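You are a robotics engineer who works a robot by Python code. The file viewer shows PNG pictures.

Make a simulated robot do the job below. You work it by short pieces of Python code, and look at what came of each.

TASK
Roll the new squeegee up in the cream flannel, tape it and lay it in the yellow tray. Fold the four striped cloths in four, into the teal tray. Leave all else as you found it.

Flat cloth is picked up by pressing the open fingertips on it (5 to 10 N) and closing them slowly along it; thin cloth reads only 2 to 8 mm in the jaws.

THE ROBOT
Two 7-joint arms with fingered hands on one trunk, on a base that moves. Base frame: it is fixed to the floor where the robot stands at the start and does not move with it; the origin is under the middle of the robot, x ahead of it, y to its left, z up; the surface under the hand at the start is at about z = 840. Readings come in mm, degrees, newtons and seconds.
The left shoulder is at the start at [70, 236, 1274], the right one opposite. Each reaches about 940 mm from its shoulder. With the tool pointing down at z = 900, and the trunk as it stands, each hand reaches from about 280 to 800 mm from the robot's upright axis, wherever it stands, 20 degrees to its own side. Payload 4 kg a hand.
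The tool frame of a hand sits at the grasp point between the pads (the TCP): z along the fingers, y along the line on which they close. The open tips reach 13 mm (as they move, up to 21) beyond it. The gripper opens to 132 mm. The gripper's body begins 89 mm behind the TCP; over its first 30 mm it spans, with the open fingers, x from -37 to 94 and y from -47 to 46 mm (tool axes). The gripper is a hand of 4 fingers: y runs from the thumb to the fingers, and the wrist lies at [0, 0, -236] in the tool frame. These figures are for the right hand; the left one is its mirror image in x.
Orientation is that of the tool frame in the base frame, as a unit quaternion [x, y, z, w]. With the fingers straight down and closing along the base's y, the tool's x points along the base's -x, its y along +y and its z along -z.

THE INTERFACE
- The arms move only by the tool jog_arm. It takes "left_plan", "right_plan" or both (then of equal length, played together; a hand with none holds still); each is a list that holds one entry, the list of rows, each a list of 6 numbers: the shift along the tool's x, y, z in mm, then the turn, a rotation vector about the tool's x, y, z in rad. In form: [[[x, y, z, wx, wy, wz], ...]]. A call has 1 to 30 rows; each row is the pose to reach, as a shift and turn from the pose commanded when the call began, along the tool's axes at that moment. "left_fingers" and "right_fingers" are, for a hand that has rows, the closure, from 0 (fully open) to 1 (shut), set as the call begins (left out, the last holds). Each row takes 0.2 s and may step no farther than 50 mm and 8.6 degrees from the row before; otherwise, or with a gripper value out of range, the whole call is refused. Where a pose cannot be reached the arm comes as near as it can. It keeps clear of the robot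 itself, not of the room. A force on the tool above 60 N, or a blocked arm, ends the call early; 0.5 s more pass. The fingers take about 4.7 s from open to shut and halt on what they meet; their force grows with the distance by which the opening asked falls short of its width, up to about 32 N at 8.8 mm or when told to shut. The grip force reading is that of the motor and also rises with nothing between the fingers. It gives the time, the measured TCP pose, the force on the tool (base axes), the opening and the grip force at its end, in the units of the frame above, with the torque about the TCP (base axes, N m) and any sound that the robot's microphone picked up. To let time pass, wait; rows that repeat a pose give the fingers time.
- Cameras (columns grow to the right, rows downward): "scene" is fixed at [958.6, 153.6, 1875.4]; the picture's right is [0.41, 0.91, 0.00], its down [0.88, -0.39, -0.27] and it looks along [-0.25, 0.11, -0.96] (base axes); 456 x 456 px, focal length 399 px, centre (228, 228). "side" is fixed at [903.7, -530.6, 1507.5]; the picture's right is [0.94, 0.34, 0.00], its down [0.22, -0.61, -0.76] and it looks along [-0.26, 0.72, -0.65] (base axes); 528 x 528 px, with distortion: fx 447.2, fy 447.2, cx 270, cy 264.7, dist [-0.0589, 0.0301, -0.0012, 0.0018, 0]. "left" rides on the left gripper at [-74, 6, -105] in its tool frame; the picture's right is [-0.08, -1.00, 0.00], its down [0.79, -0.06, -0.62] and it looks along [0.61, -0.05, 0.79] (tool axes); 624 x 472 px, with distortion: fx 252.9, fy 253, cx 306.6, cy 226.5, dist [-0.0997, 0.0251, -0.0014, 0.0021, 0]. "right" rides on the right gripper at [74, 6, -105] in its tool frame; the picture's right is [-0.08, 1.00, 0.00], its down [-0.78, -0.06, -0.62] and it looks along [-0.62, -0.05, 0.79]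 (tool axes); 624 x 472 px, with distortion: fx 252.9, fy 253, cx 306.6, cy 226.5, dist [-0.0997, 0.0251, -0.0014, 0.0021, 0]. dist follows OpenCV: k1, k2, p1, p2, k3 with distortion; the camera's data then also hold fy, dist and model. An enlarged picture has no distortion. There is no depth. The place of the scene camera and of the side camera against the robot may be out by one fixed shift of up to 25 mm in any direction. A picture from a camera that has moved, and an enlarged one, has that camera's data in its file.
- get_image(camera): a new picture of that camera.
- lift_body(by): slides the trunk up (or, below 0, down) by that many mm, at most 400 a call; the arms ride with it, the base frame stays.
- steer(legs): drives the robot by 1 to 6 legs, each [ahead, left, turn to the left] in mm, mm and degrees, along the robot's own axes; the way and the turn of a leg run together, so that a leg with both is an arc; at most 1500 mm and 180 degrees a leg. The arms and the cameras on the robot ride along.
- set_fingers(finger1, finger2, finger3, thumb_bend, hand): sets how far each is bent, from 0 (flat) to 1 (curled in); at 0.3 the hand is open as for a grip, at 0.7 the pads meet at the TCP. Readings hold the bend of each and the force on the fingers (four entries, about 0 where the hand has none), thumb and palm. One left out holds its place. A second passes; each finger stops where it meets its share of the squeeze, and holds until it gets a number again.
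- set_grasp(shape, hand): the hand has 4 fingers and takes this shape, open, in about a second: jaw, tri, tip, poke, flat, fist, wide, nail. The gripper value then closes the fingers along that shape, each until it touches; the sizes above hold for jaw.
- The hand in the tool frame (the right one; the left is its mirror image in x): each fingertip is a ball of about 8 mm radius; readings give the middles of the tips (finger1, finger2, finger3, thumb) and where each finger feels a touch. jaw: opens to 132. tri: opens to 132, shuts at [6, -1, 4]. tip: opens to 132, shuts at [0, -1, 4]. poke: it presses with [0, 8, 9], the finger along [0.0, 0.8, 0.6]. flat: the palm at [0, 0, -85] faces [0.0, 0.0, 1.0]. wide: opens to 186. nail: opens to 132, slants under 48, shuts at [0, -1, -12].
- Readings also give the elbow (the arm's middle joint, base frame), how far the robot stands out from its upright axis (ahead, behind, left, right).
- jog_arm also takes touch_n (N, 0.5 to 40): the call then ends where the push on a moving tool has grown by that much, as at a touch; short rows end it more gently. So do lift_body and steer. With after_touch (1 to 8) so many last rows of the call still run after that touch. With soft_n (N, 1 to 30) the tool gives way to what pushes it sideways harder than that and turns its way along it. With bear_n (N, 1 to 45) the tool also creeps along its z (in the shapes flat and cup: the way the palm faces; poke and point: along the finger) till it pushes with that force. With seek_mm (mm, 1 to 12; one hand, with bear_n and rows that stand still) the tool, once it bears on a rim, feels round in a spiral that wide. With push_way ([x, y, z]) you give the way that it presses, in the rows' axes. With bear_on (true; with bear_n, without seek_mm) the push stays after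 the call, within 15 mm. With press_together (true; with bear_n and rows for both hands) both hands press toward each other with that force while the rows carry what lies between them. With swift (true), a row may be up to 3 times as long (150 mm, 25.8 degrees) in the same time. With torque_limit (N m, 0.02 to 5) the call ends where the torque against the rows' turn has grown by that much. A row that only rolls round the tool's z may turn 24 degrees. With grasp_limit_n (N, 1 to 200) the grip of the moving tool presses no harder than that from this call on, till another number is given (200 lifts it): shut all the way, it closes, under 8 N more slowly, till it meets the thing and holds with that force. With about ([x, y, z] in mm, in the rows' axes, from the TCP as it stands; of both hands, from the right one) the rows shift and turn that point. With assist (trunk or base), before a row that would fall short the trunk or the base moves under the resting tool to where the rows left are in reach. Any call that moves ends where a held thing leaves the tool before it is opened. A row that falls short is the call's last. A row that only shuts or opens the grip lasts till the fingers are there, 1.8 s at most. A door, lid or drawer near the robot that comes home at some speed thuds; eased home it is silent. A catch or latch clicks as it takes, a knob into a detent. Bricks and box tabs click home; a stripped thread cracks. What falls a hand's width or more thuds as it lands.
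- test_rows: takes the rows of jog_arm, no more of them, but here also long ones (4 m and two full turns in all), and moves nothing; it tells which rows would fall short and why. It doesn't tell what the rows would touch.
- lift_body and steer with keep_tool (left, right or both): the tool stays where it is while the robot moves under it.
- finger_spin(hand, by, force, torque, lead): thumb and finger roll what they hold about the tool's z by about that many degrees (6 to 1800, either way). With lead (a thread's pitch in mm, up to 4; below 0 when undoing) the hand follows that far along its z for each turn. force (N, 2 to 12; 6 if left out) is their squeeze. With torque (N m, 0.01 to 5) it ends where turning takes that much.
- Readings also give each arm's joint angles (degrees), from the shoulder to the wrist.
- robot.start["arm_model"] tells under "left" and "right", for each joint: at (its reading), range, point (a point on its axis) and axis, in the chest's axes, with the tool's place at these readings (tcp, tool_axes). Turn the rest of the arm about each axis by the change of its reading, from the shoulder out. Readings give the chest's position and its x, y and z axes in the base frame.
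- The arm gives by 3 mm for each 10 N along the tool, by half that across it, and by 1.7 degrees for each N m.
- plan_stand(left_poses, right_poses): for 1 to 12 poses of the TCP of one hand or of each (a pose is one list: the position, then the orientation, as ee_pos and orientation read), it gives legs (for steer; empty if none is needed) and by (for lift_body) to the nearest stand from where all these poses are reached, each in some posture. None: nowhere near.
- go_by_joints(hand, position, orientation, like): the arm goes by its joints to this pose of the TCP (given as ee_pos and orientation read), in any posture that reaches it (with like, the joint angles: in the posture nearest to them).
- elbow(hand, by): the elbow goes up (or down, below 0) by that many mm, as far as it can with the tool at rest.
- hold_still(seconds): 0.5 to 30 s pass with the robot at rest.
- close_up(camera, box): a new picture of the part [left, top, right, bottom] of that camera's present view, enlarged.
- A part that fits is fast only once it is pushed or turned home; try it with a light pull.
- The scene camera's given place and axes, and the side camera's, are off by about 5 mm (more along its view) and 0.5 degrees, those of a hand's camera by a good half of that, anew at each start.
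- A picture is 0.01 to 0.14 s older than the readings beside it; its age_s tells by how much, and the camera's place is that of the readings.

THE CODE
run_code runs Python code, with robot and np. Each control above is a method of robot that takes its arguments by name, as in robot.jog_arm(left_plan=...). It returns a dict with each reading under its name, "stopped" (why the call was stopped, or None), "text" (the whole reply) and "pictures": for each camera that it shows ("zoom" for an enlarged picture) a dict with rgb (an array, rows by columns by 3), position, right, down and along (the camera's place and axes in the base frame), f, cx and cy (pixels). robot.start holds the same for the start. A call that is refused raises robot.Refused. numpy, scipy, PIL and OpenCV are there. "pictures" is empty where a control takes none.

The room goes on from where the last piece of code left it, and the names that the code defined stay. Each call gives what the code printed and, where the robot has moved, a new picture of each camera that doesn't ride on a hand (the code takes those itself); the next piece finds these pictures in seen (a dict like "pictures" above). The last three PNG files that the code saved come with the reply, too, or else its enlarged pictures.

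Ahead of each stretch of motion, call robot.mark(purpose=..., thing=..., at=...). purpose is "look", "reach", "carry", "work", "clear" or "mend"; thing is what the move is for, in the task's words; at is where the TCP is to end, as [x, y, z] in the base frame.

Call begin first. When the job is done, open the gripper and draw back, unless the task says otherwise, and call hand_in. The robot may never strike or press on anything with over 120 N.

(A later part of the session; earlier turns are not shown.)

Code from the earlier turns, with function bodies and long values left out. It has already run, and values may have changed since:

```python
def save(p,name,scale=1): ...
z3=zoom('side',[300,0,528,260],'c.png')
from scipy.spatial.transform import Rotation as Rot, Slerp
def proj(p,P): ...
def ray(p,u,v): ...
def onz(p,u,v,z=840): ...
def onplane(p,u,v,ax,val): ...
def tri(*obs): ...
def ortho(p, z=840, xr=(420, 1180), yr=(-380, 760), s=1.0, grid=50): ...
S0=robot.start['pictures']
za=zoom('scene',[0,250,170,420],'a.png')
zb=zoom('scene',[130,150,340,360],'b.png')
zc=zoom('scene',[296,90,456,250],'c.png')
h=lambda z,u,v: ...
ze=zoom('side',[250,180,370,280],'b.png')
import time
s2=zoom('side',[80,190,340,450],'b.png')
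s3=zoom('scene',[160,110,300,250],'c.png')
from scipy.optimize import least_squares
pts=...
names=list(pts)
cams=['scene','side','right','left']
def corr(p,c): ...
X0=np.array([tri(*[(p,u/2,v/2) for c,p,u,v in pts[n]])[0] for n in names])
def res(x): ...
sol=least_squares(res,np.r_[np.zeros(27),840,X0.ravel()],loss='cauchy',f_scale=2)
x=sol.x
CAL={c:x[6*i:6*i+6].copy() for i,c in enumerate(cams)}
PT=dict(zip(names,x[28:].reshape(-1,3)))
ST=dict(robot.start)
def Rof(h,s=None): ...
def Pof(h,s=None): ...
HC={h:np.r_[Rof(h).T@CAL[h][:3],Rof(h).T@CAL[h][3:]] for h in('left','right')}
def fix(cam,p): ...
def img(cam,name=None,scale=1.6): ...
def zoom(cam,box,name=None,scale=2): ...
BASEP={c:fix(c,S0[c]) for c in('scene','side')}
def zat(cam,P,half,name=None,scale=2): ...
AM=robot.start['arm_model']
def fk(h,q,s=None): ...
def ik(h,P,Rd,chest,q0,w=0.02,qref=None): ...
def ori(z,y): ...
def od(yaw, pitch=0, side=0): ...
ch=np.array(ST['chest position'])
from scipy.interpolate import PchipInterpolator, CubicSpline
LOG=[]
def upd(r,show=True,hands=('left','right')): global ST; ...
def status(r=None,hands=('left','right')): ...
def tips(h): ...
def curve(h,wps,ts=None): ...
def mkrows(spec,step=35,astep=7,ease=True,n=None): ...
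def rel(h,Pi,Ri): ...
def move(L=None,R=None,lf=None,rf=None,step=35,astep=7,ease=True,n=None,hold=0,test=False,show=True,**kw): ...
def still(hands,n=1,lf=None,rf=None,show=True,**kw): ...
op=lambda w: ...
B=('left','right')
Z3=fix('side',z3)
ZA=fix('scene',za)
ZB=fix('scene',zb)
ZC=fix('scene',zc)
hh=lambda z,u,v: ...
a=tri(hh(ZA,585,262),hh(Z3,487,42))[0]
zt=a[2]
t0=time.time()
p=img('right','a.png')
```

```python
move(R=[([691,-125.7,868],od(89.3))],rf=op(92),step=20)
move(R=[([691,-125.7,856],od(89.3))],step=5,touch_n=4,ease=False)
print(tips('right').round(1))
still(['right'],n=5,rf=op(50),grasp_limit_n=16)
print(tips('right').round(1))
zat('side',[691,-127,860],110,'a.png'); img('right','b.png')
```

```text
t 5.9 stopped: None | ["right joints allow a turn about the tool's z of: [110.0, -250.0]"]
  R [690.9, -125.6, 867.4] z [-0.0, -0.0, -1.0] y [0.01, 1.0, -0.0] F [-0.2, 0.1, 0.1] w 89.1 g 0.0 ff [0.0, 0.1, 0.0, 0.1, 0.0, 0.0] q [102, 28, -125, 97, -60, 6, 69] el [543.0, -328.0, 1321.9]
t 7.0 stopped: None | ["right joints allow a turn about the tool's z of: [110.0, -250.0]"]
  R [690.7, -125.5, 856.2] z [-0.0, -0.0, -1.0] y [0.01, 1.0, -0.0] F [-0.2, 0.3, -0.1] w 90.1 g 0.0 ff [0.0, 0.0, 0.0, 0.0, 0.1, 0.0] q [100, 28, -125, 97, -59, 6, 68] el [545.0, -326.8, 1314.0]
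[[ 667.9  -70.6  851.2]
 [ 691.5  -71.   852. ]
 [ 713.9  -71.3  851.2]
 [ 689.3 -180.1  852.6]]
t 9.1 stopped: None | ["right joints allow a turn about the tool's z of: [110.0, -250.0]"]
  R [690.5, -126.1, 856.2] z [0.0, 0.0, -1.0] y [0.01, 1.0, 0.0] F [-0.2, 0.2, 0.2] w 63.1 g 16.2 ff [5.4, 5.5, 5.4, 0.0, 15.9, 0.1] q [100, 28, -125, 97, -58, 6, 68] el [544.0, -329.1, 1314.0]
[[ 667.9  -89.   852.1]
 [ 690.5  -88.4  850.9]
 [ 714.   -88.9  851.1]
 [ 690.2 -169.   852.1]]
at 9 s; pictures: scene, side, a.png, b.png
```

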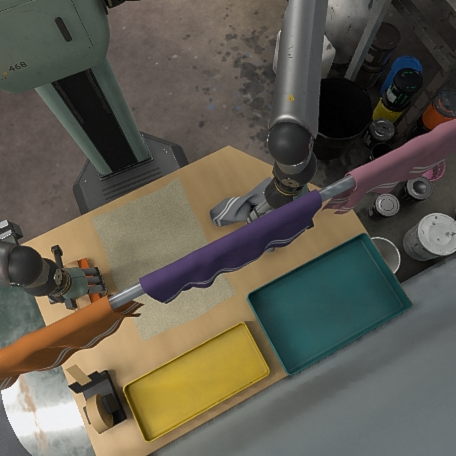

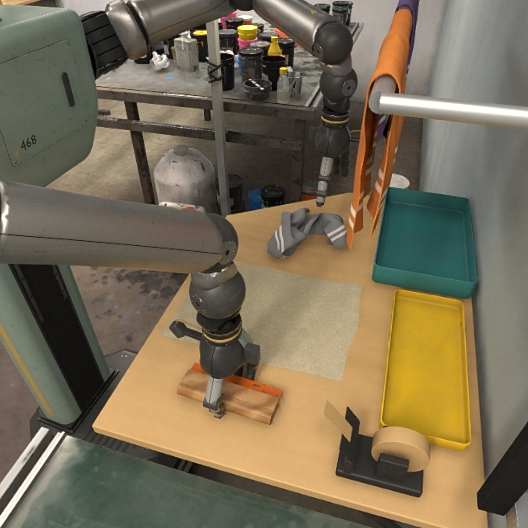

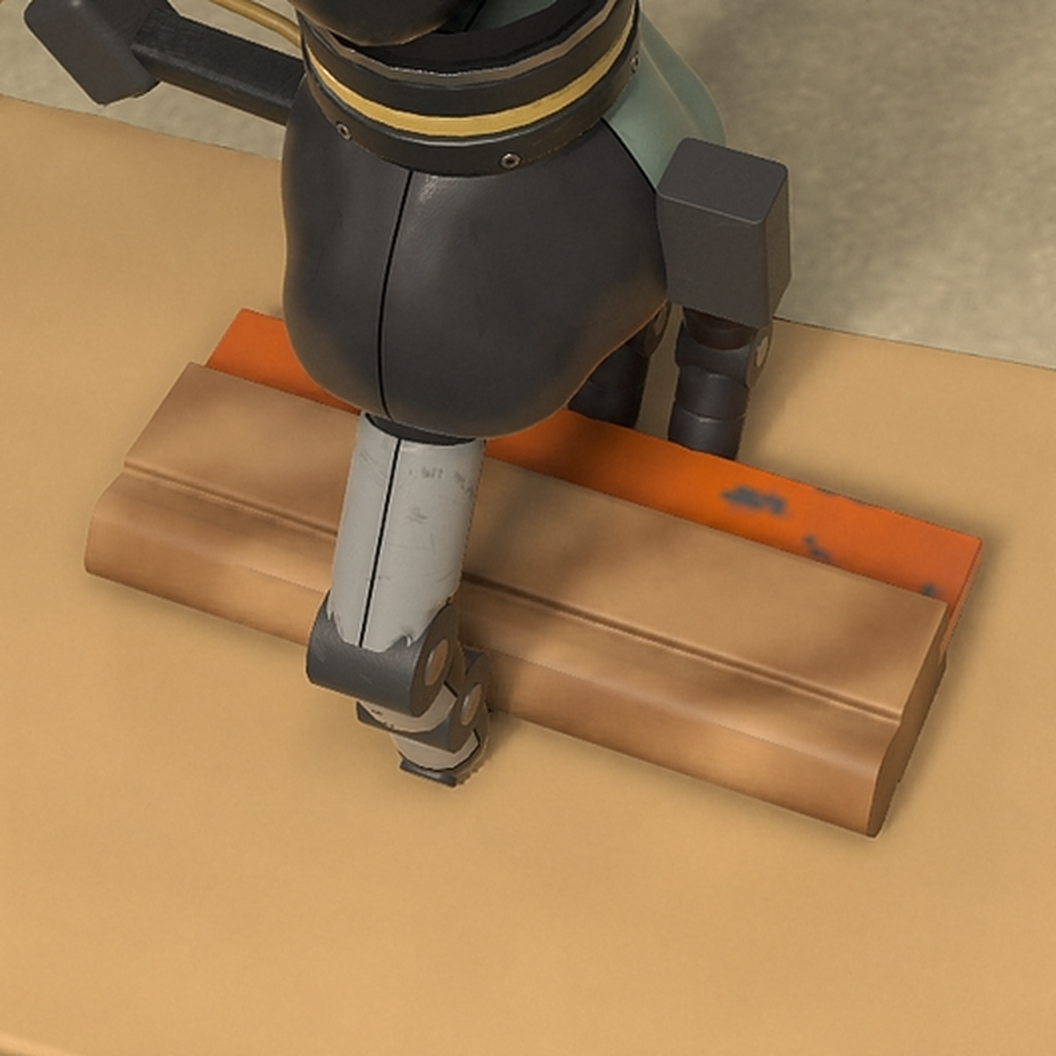

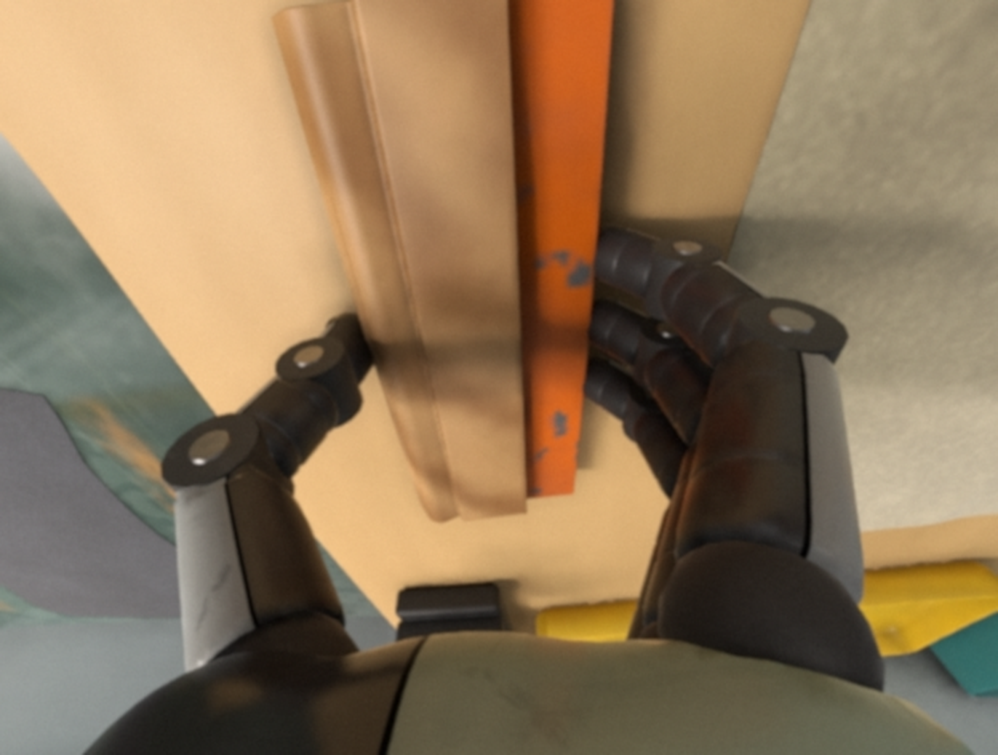

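```python
robot.mark(purpose='carry',thing='the new squeegee',at=[638,85,858])
move(R=[([688,-118,890],od(92)),([662,-20,915],od(137)),([639,78,892],od(179)),([638,85,872],od(182.2))],step=32)
move(R=[([638,85,855],od(182.2))],step=4,touch_n=2.0,ease=False)
print(tips('right').round(1))
img('right','b.png'); zat('side',[640,85,860],170,'a.png')
```

```text
t 12.8 stopped: None | ["right joints allow a turn about the tool's z of: [180.0, -190.0]"]
  R [638.7, 85.5, 871.2] z [0.0, -0.0, -1.0] y [-1.0, -0.04, -0.0] F [0.0, 0.2, -1.4] w 62.9 g 16.0 ff [5.2, 5.4, 5.4, 0.1, 15.9, 0.0] q [106, -4, -127, 93, -51, 13, 4] el [564.9, -142.0, 1349.9]
t 14.6 stopped: stopped in row 5 (right hand): the force on the tool changed by as much as was asked; the commanded pose now lies on the row's line, as far along as the tool got | ["right joints allow a turn about the tool's z of: [180.0, -190.0]", "stopped in row 5 (right hand): the force on the tool changed by as much as was asked; the commanded pose now lies on the row's line, as far along as the tool got"]
  R [637.6, 85.4, 856.6] z [0.0, -0.0, -1.0] y [-1.0, -0.03, -0.0] F [0.0, 0.4, 0.9] w 62.9 g 15.4 ff [5.4, 5.5, 5.4, 0.0, 16.0, 0.0] q [104, -4, -128, 92, -50, 12, 4] el [567.0, -139.1, 1339.1]
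[[601.5  61.3 852.4]
 [599.9  83.8 851. ]
 [599.4 107.3 851.3]
 [680.5  86.9 852.8]]
at 15 s; pictures: scene, side, b.png, a.png
```

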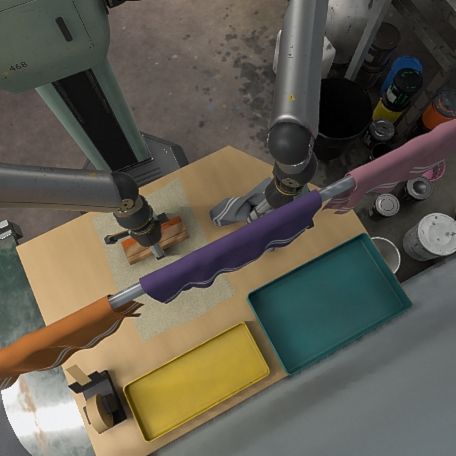

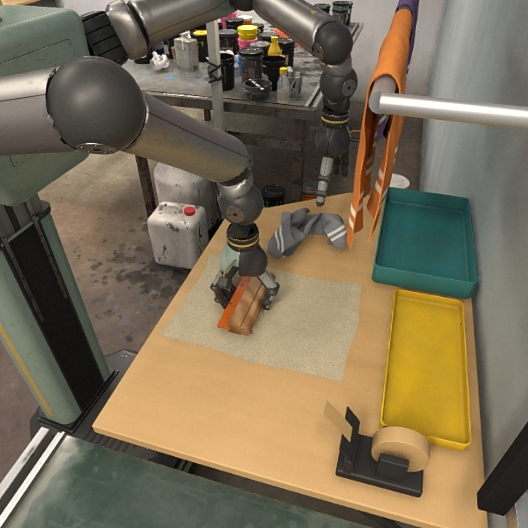

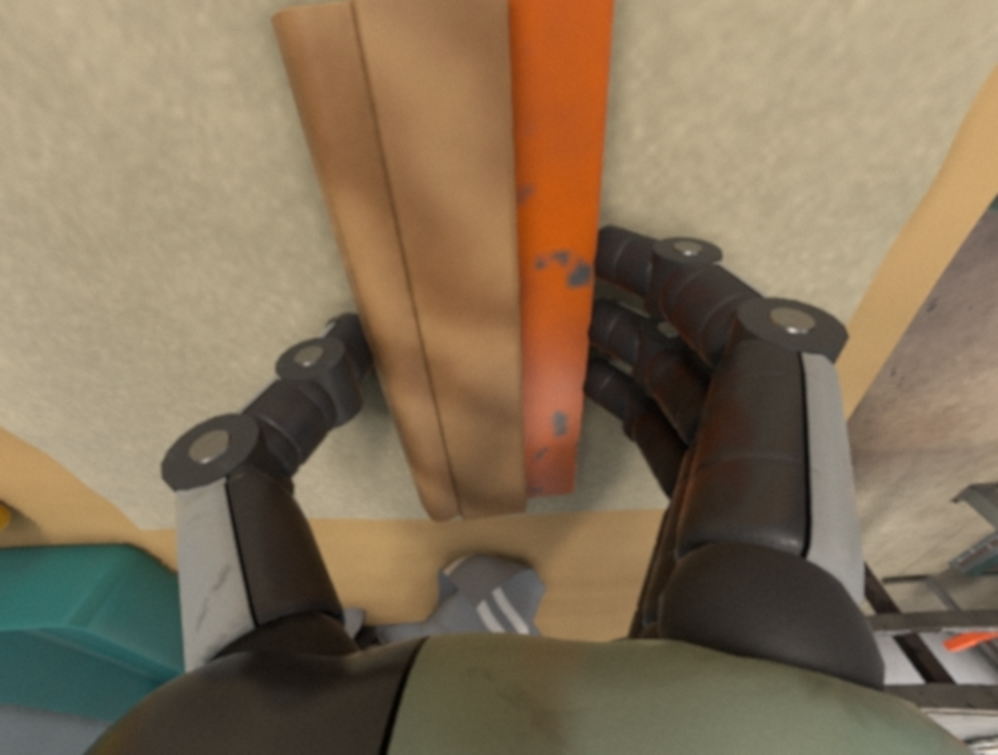

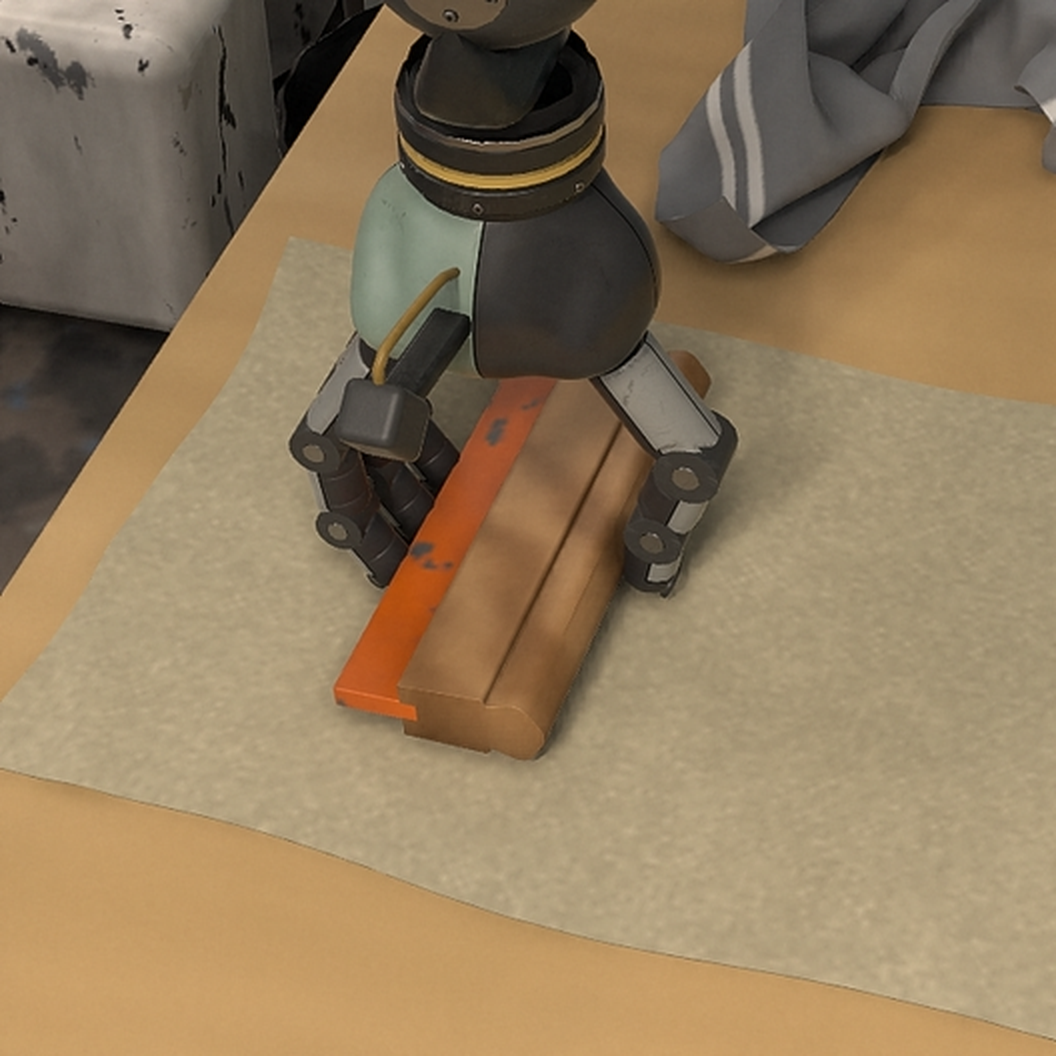

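```python
robot.mark(purpose='clear',thing='the new squeegee',at=[638,85,890])
move(R=[([638,85,859],od(182.2))],rf=op(80),n=2,ease=False,show=False)
move(R=[([636,84,890],od(182.2))],step=20,show=False)
robot.mark(purpose='reach',thing='the cream flannel',at=[527,0,856])
move(R=[([600,50,905],od(182.2)),([540,5,892],od(182.2)),([527,0,866],od(182.2))],
     L=[([650,310,960],od(125)),([545,190,900],od(175)),([521,168,866],od(182.2))],lf=op(27),rf=op(27),step=30,astep=6)
for h_ in B: print(tips(h_).round(1))
img('right','b.png'); img('left','c.png'); zat('side',[560,85,860],170,'a.png')
```

```text
t 21.3 stopped: None | ["left joints allow a turn about the tool's z of: [180.0, -160.0]", "right joints allow a turn about the tool's z of: [160.0, -190.0]"]
  L [519.4, 167.7, 866.8] z [0.0, -0.0, -1.0] y [-1.0, -0.03, 0.0] F [0.0, 0.1, 0.3] w 26.8 g 0.1 ff [0.0, 0.1, 0.0, 0.1, 0.0, 0.0] q [95, 29, -116, 128, -69, -11, 8] el [547.1, 426.9, 1286.7]
  R [526.4, -0.1, 865.3] z [0.0, 0.0, -1.0] y [-1.0, -0.03, -0.0] F [-0.3, 0.4, 0.1] w 27.7 g 0.1 ff [0.1, 0.0, 0.0, 0.0, 0.0, 0.0] q [107, 9, -128, 122, -51, -3, 14] el [564.9, -217.0, 1357.1]
[[497.1 190.1 861.9]
 [498.5 167.5 861. ]
 [499.2 143.5 861.6]
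 [542.1 169.  862.8]]
[[ 5.053e+02 -2.390e+01  8.601e+02]
 [ 5.051e+02 -1.700e+00  8.612e+02]
 [ 5.038e+02  2.180e+01  8.599e+02]
 [ 5.492e+02  8.000e-01  8.621e+02]]
at 21 s; pictures: scene, side, b.png, c.png, a.png
```

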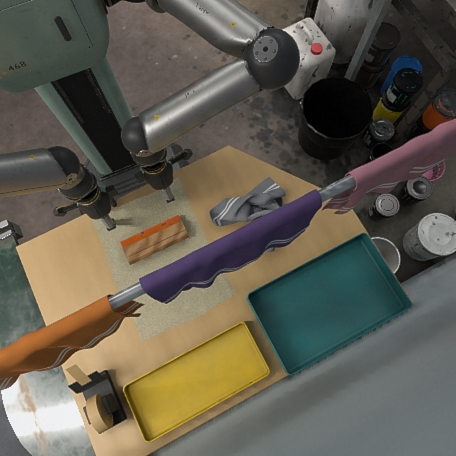

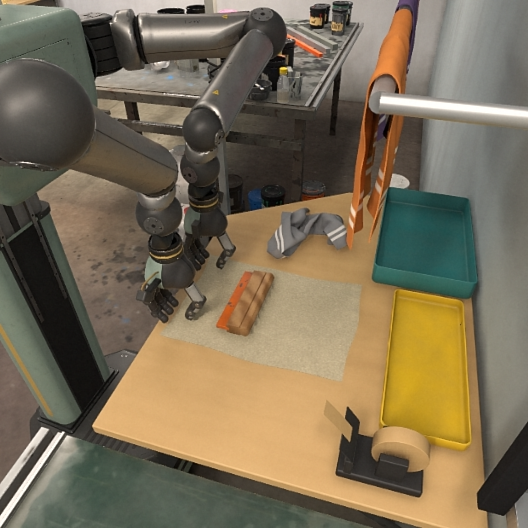

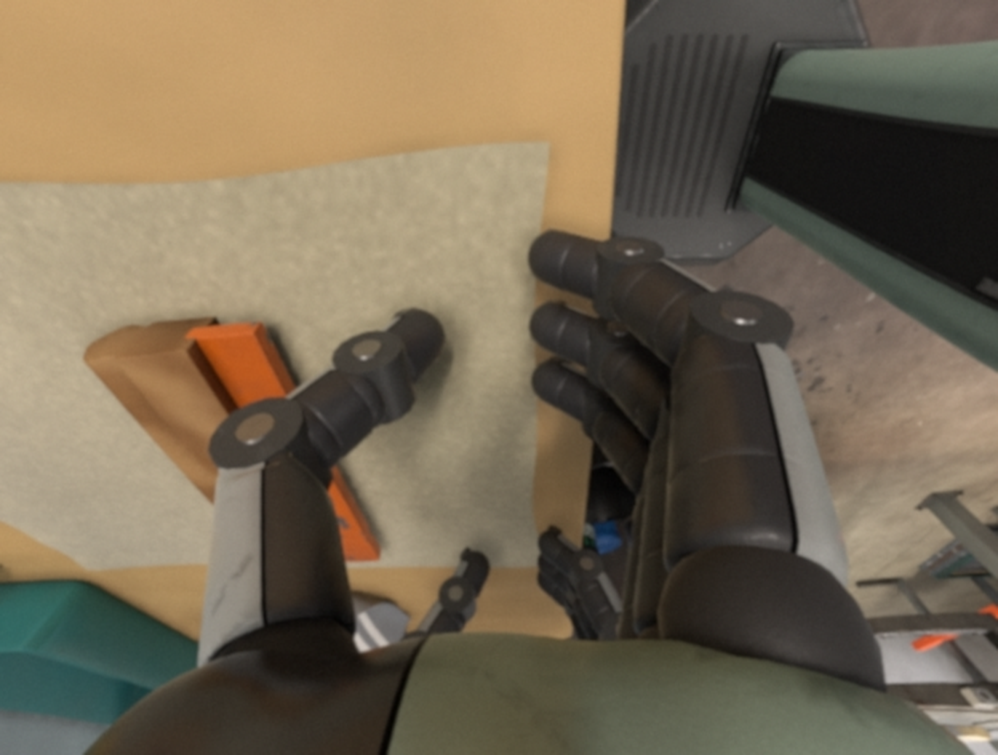

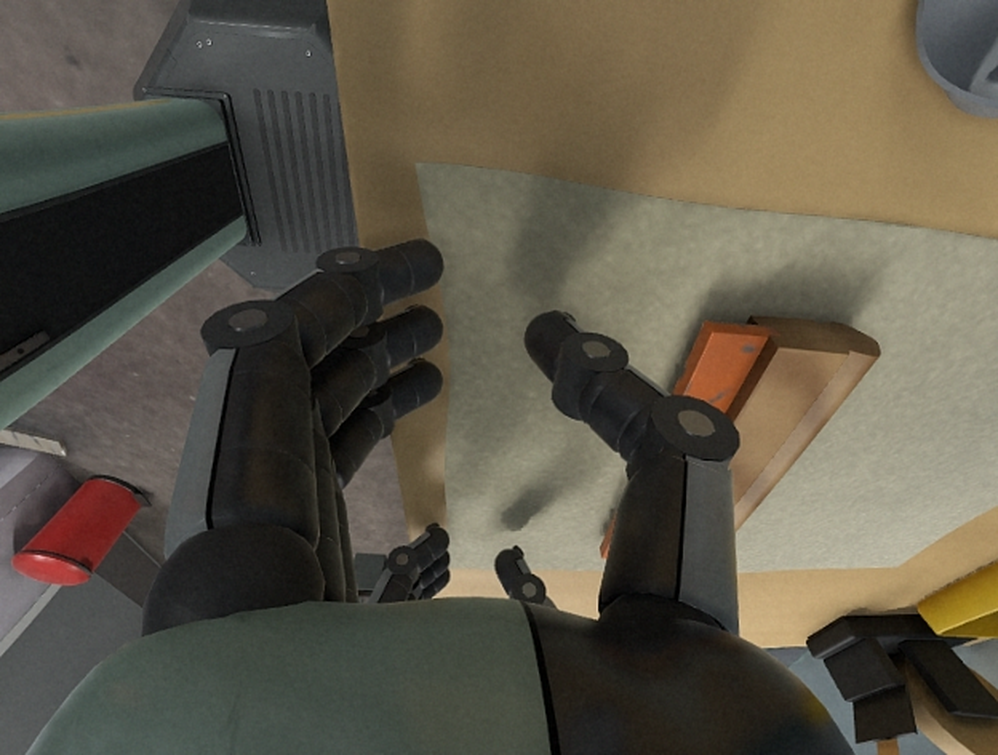

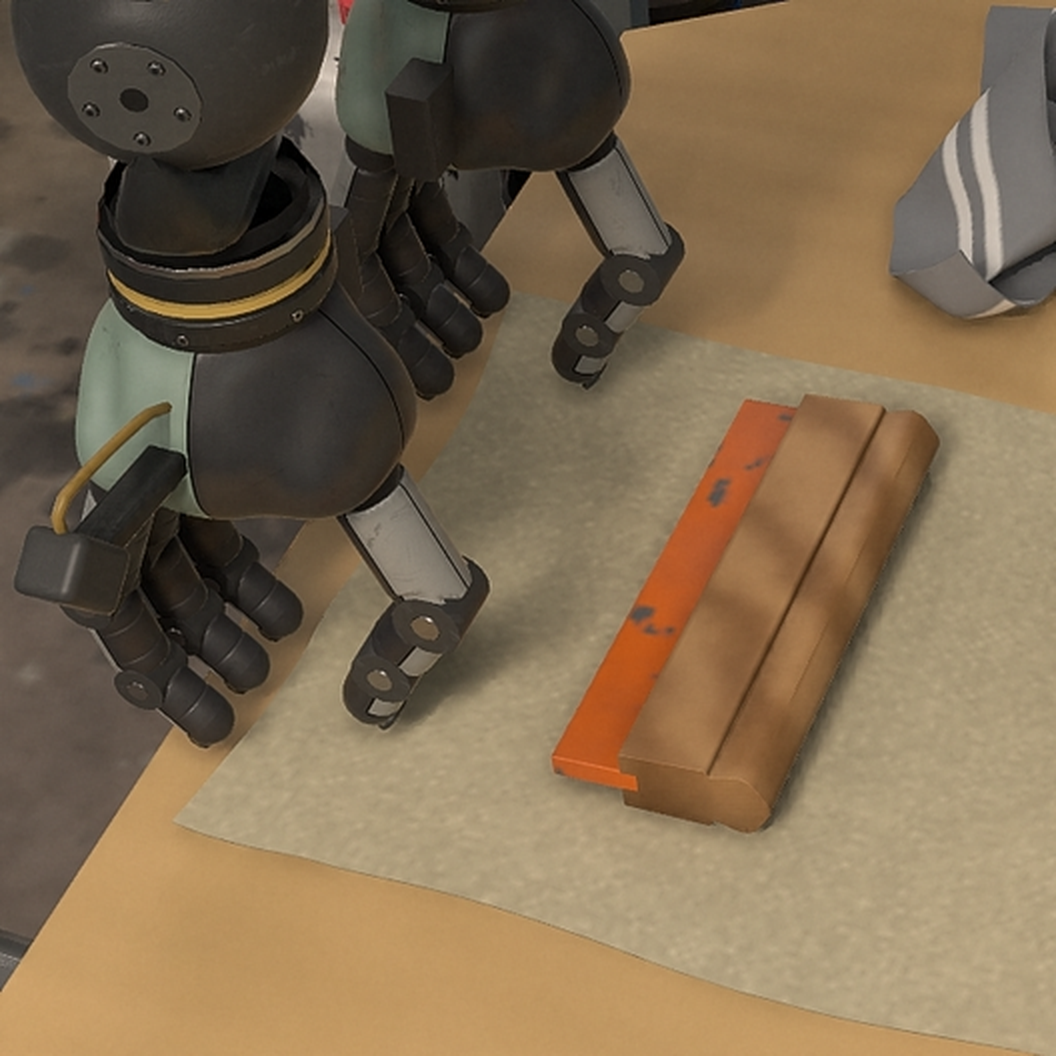

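```python
Y=od(182.2)
move(L=[([523,168,857],Y)],R=[([530,0,857],Y)],n=2,ease=False,show=False)
still(B,n=4,bear_n=6)
for h_ in B: print(tips(h_).round(1))
d=np.array([12,0.4,0])
move(L=[Pof('left')+d],R=[Pof('right')+d],n=5,ease=False,hold=3,lf=1,rf=1,bear_n=6,grasp_limit_n=25)
for h_ in B: print(tips(h_).round(1))
img('right','b.png'); img('left','c.png'); zat('side',[560,85,860],170,'a.png')
```

```text
t 23.3 stopped: None | ["left joints allow a turn about the tool's z of: [180.0, -160.0]", "right joints allow a turn about the tool's z of: [160.0, -190.0]"]
  L [523.4, 167.5, 855.9] z [0.0, 0.0, -1.0] y [-1.0, -0.04, -0.0] F [0.1, 0.4, 5.2] w 27.7 g 0.1 ff [0.0, 0.0, 0.0, 0.0, 0.0, 0.1] q [93, 29, -116, 126, -68, -12, 7] el [548.0, 424.8, 1279.9]
  R [529.9, 0.3, 855.7] z [0.0, 0.0, -1.0] y [-1.0, -0.04, -0.0] F [-0.9, 0.2, 9.0] w 26.4 g 0.0 ff [0.0, 0.0, 0.1, 0.0, 0.0, 0.0] q [106, 8, -129, 120, -51, -4, 13] el [567.0, -215.1, 1349.1]
[[501.  189.7 850.9]
 [502.5 167.1 850. ]
 [503.4 143.1 850.6]
 [546.5 169.  852.4]]
[[508.9 -23.6 850.5]
 [508.7  -1.4 851.6]
 [507.2  22.1 850.2]
 [551.7   1.5 851.5]]
t 25.4 stopped: None | ["left joints allow a turn about the tool's z of: [180.0, -170.0]", "right joints allow a turn about the tool's z of: [170.0, -190.0]"]
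  L [535.7, 167.4, 856.4] z [0.0, -0.0, -1.0] y [-1.0, -0.04, -0.0] F [1.7, -0.2, 7.2] w 0.0 g 25.0 ff [0.1, 0.0, 0.0, 0.1, 0.1, 0.1] q [94, 29, -116, 124, -68, -11, 5] el [548.0, 426.9, 1281.0]
  R [542.4, 1.4, 856.0] z [0.0, 0.0, -1.0] y [-1.0, -0.04, -0.0] F [0.7, 1.4, 4.1] w 0.0 g 25.3 ff [0.0, 2.4, 0.1, 0.0, 0.0, 0.1] q [106, 9, -129, 118, -51, -3, 11] el [567.0, -217.2, 1350.0]
[[538.7 190.2 854.9]
 [531.7 168.2 850.4]
 [542.  144.9 854.5]
 [540.4 167.6 855.5]]
[[544.6 -21.5 853.5]
 [534.3   1.2 850.2]
 [544.4  25.  852.9]
 [550.2   1.6 852.3]]
at 27 s; pictures: scene, side, b.png, c.png, a.png
```

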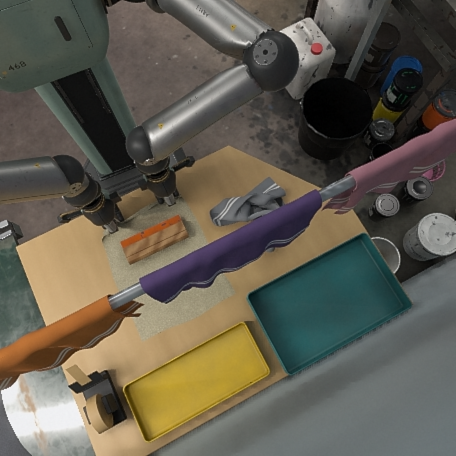

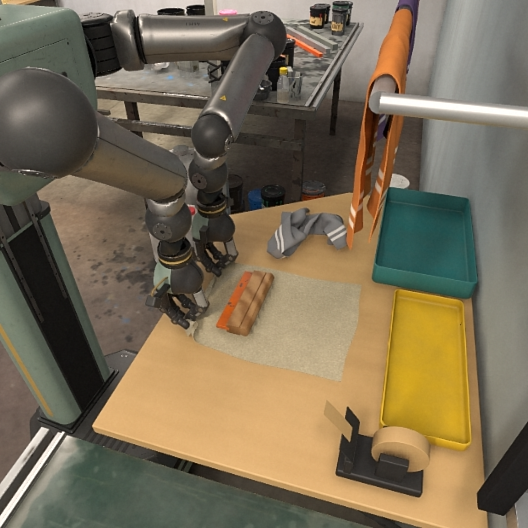

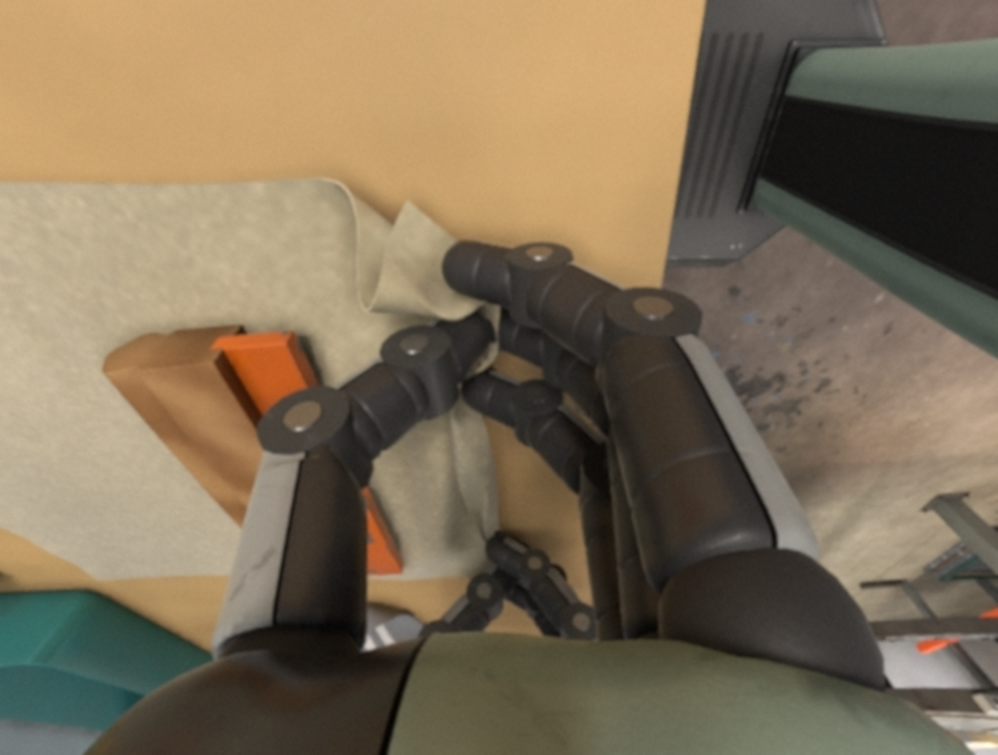

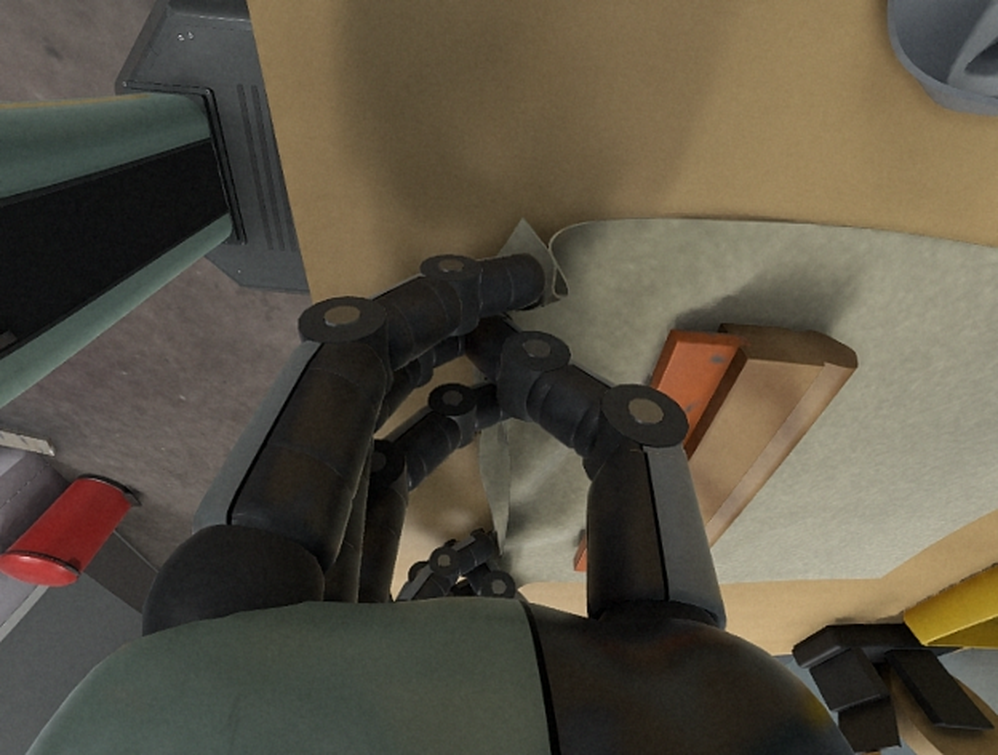

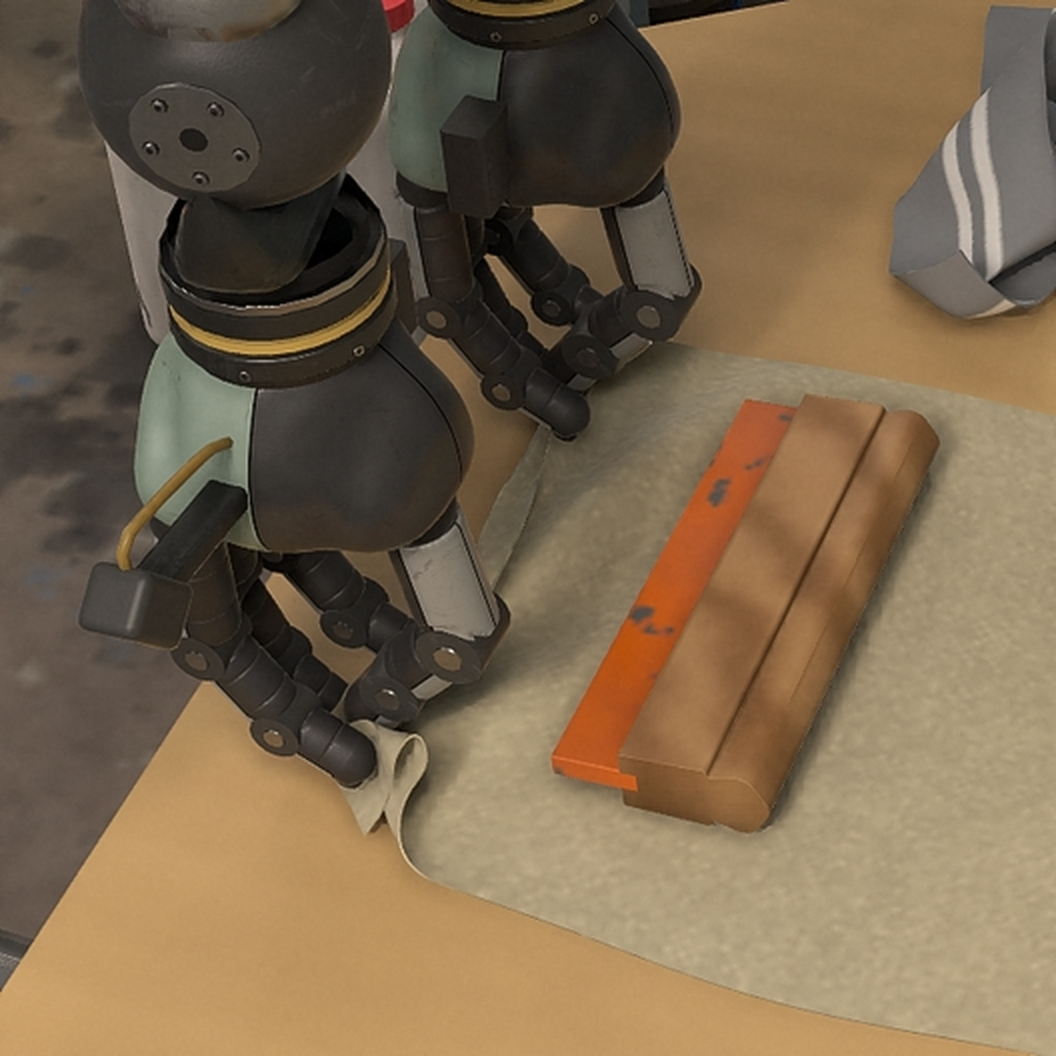

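```python
zoom('left',[250,120,400,300],'a.png'); zoom('right',[220,110,370,290],'b.png'); zat('scene',[535,168,860],60,'c.png')
print(ST['text'])
```

```text
time: 25.4
left_ee_pos: [535.7, 167.4, 856.4]
left_orientation: [0.722, -0.692, 0.001, 0.0]
left_contact_force: [1.7, -0.2, 7.2]
left_mean force: [0.01, -0.06, 7.65]
left_moment: [0.0, -0.05, -0.03]
left_gripper_width: 0.0
left_finger_force: 25.0
left_shape: jaw
left_bend: [0.75, 0.71, 0.76, 0.73]
left_finger forces: [0.1, 0.0, 0.0, 0.1, 0.1, 0.1]
left_fingertips: [[-22.7, -4.0, 1.5], [-1.0, 4.0, 6.0], [22.7, -5.3, 1.9], [0.0, -4.7, 0.9]]
left_joint angles: [93.5, 29.0, -116.0, 124.3, -67.8, -11.1, 5.1]
left_elbow: [548.0, 426.9, 1281.0]
right_ee_pos: [542.4, 1.4, 856.0]
right_orientation: [0.72, -0.694, 0.0, -0.002]
right_contact_force: [0.7, 1.4, 4.1]
right_mean force: [0.1, 0.47, 6.46]
right_moment: [0.01, 0.05, 0.02]
right_gripper_width: 0.0
right_finger_force: 25.3
right_shape: jaw
right_bend: [0.74, 0.7, 0.74, 0.7]
right_finger forces: [0.0, 2.4, 0.1, 0.0, 0.0, 0.1]
right_fingertips: [[23.0, -1.3, 2.4], [-0.1, 8.1, 5.8], [-23.5, -2.9, 3.2], [0.1, -7.8, 3.7]]
right_touch: [-, [3.7, 5.8, 14.2], -, -]
right_joint angles: [105.6, 8.8, -128.8, 118.5, -50.9, -2.6, 11.2]
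right_elbow: [567.0, -217.2, 1350.0]
left joints allow a turn about the tool's z of: [180.0, -170.0]
right joints allow a turn about the tool's z of: [170.0, -190.0]
trunk travel left (down, up): [-753.0, 187.0]
robot x, y, heading: [156.5, 45.4, -0.2]
stands out: [480.0, 290.0, 460.0, 340.0]
chest position: [162.6, 49.4, 1274.8]
chest axes: [[1.0, -0.0033, -0.0031], [0.0033, 1.0, -0.0005], [0.0031, 0.0005, 1.0]]
at 27 s; pictures: a.png, b.png, c.png
```

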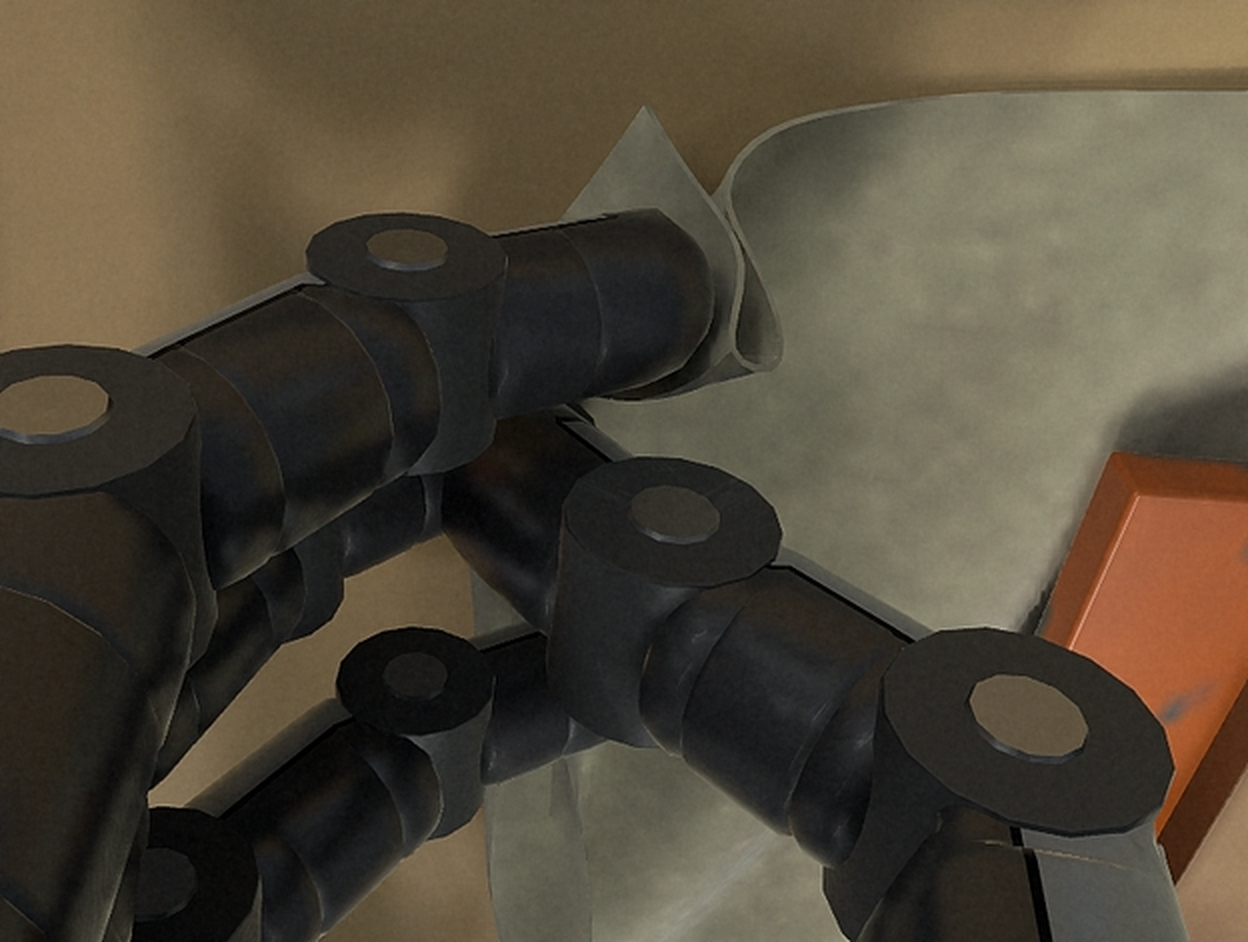

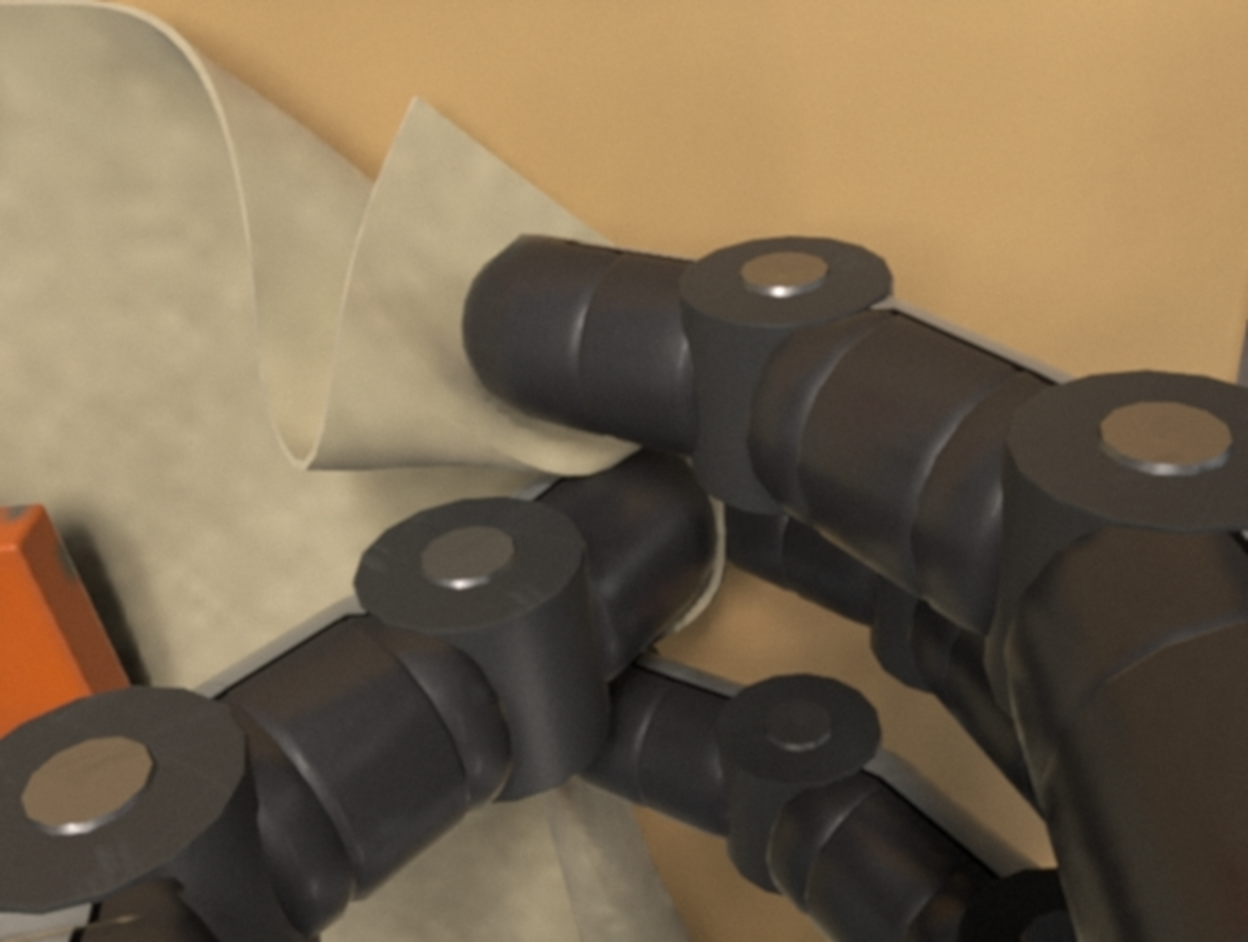

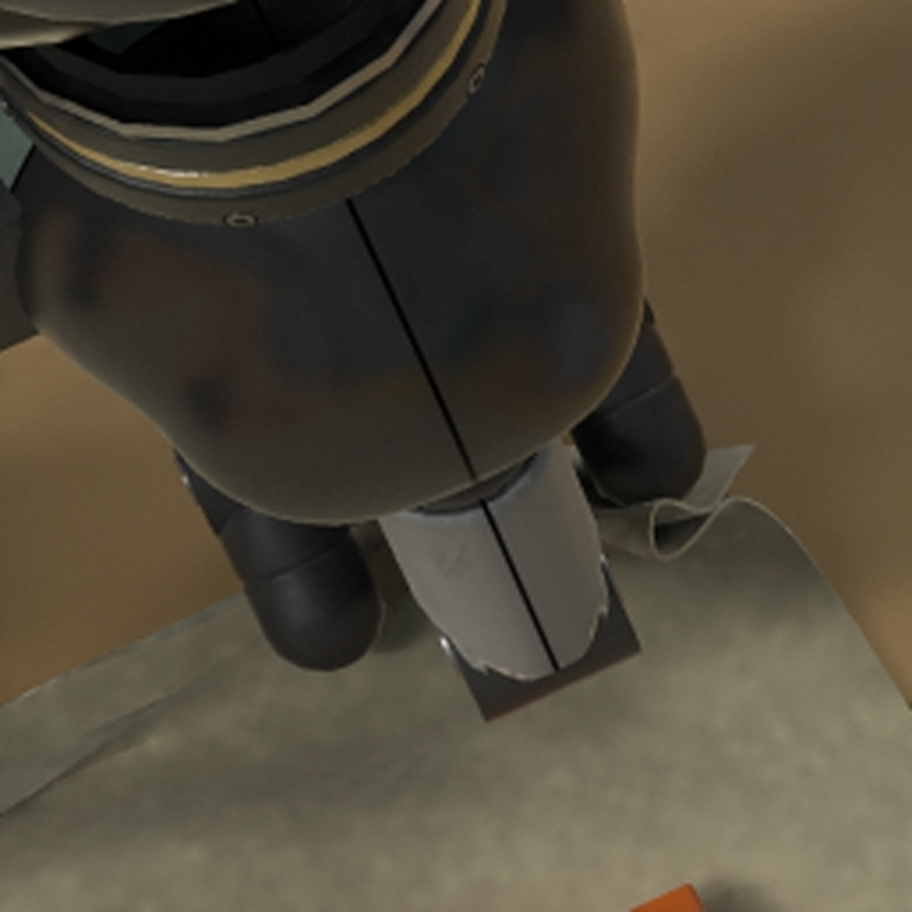

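```python
robot.mark(purpose='work',thing='the cream flannel',at=[680,5,885])
move(L=[([537,167.5,872],Y),([548,168,895],od(182.2,-4))],R=[([543.5,1.4,872],Y),([554,1.8,895],od(182.2,-4))],step=12)
for h_ in B: print(ST[h_+'_fingertips'])
img('right','b.png'); img('left','c.png'); zat('side',[560,85,880],170,'a.png')
```

```text
t 29.6 stopped: None | ["left joints allow a turn about the tool's z of: [180.0, -170.0]", "right joints allow a turn about the tool's z of: [170.0, -190.0]"]
  L [547.7, 168.4, 892.6] z [-0.07, 0.0, -1.0] y [-1.0, -0.04, 0.07] F [0.0, 0.0, 0.1] w 0.0 g 3.2 ff [0.0, 0.0, 0.1, 0.0, 0.0, 0.0] q [97, 30, -113, 122, -71, 0, 2] el [544.0, 432.0, 1304.0]
  R [553.6, 1.1, 893.0] z [-0.07, -0.0, -1.0] y [-1.0, -0.04, 0.07] F [0.0, 0.6, -0.1] w 0.0 g 25.3 ff [0.0, 0.1, 0.0, 0.1, 0.0, 0.0] q [109, 11, -126, 117, -53, 8, 8] el [559.9, -229.9, 1373.0]
[[-22.7, 1.5, 4.4], [0.7, 7.8, 7.9], [23.3, 2.0, 4.2], [0.1, -6.2, 1.8]]
[[22.5, -8.2, -1.0], [-0.6, 11.8, 8.1], [-23.2, -9.8, -1.6], [-1.0, -2.0, 1.3]]
at 30 s; pictures: scene, side, b.png, c.png, a.png
```

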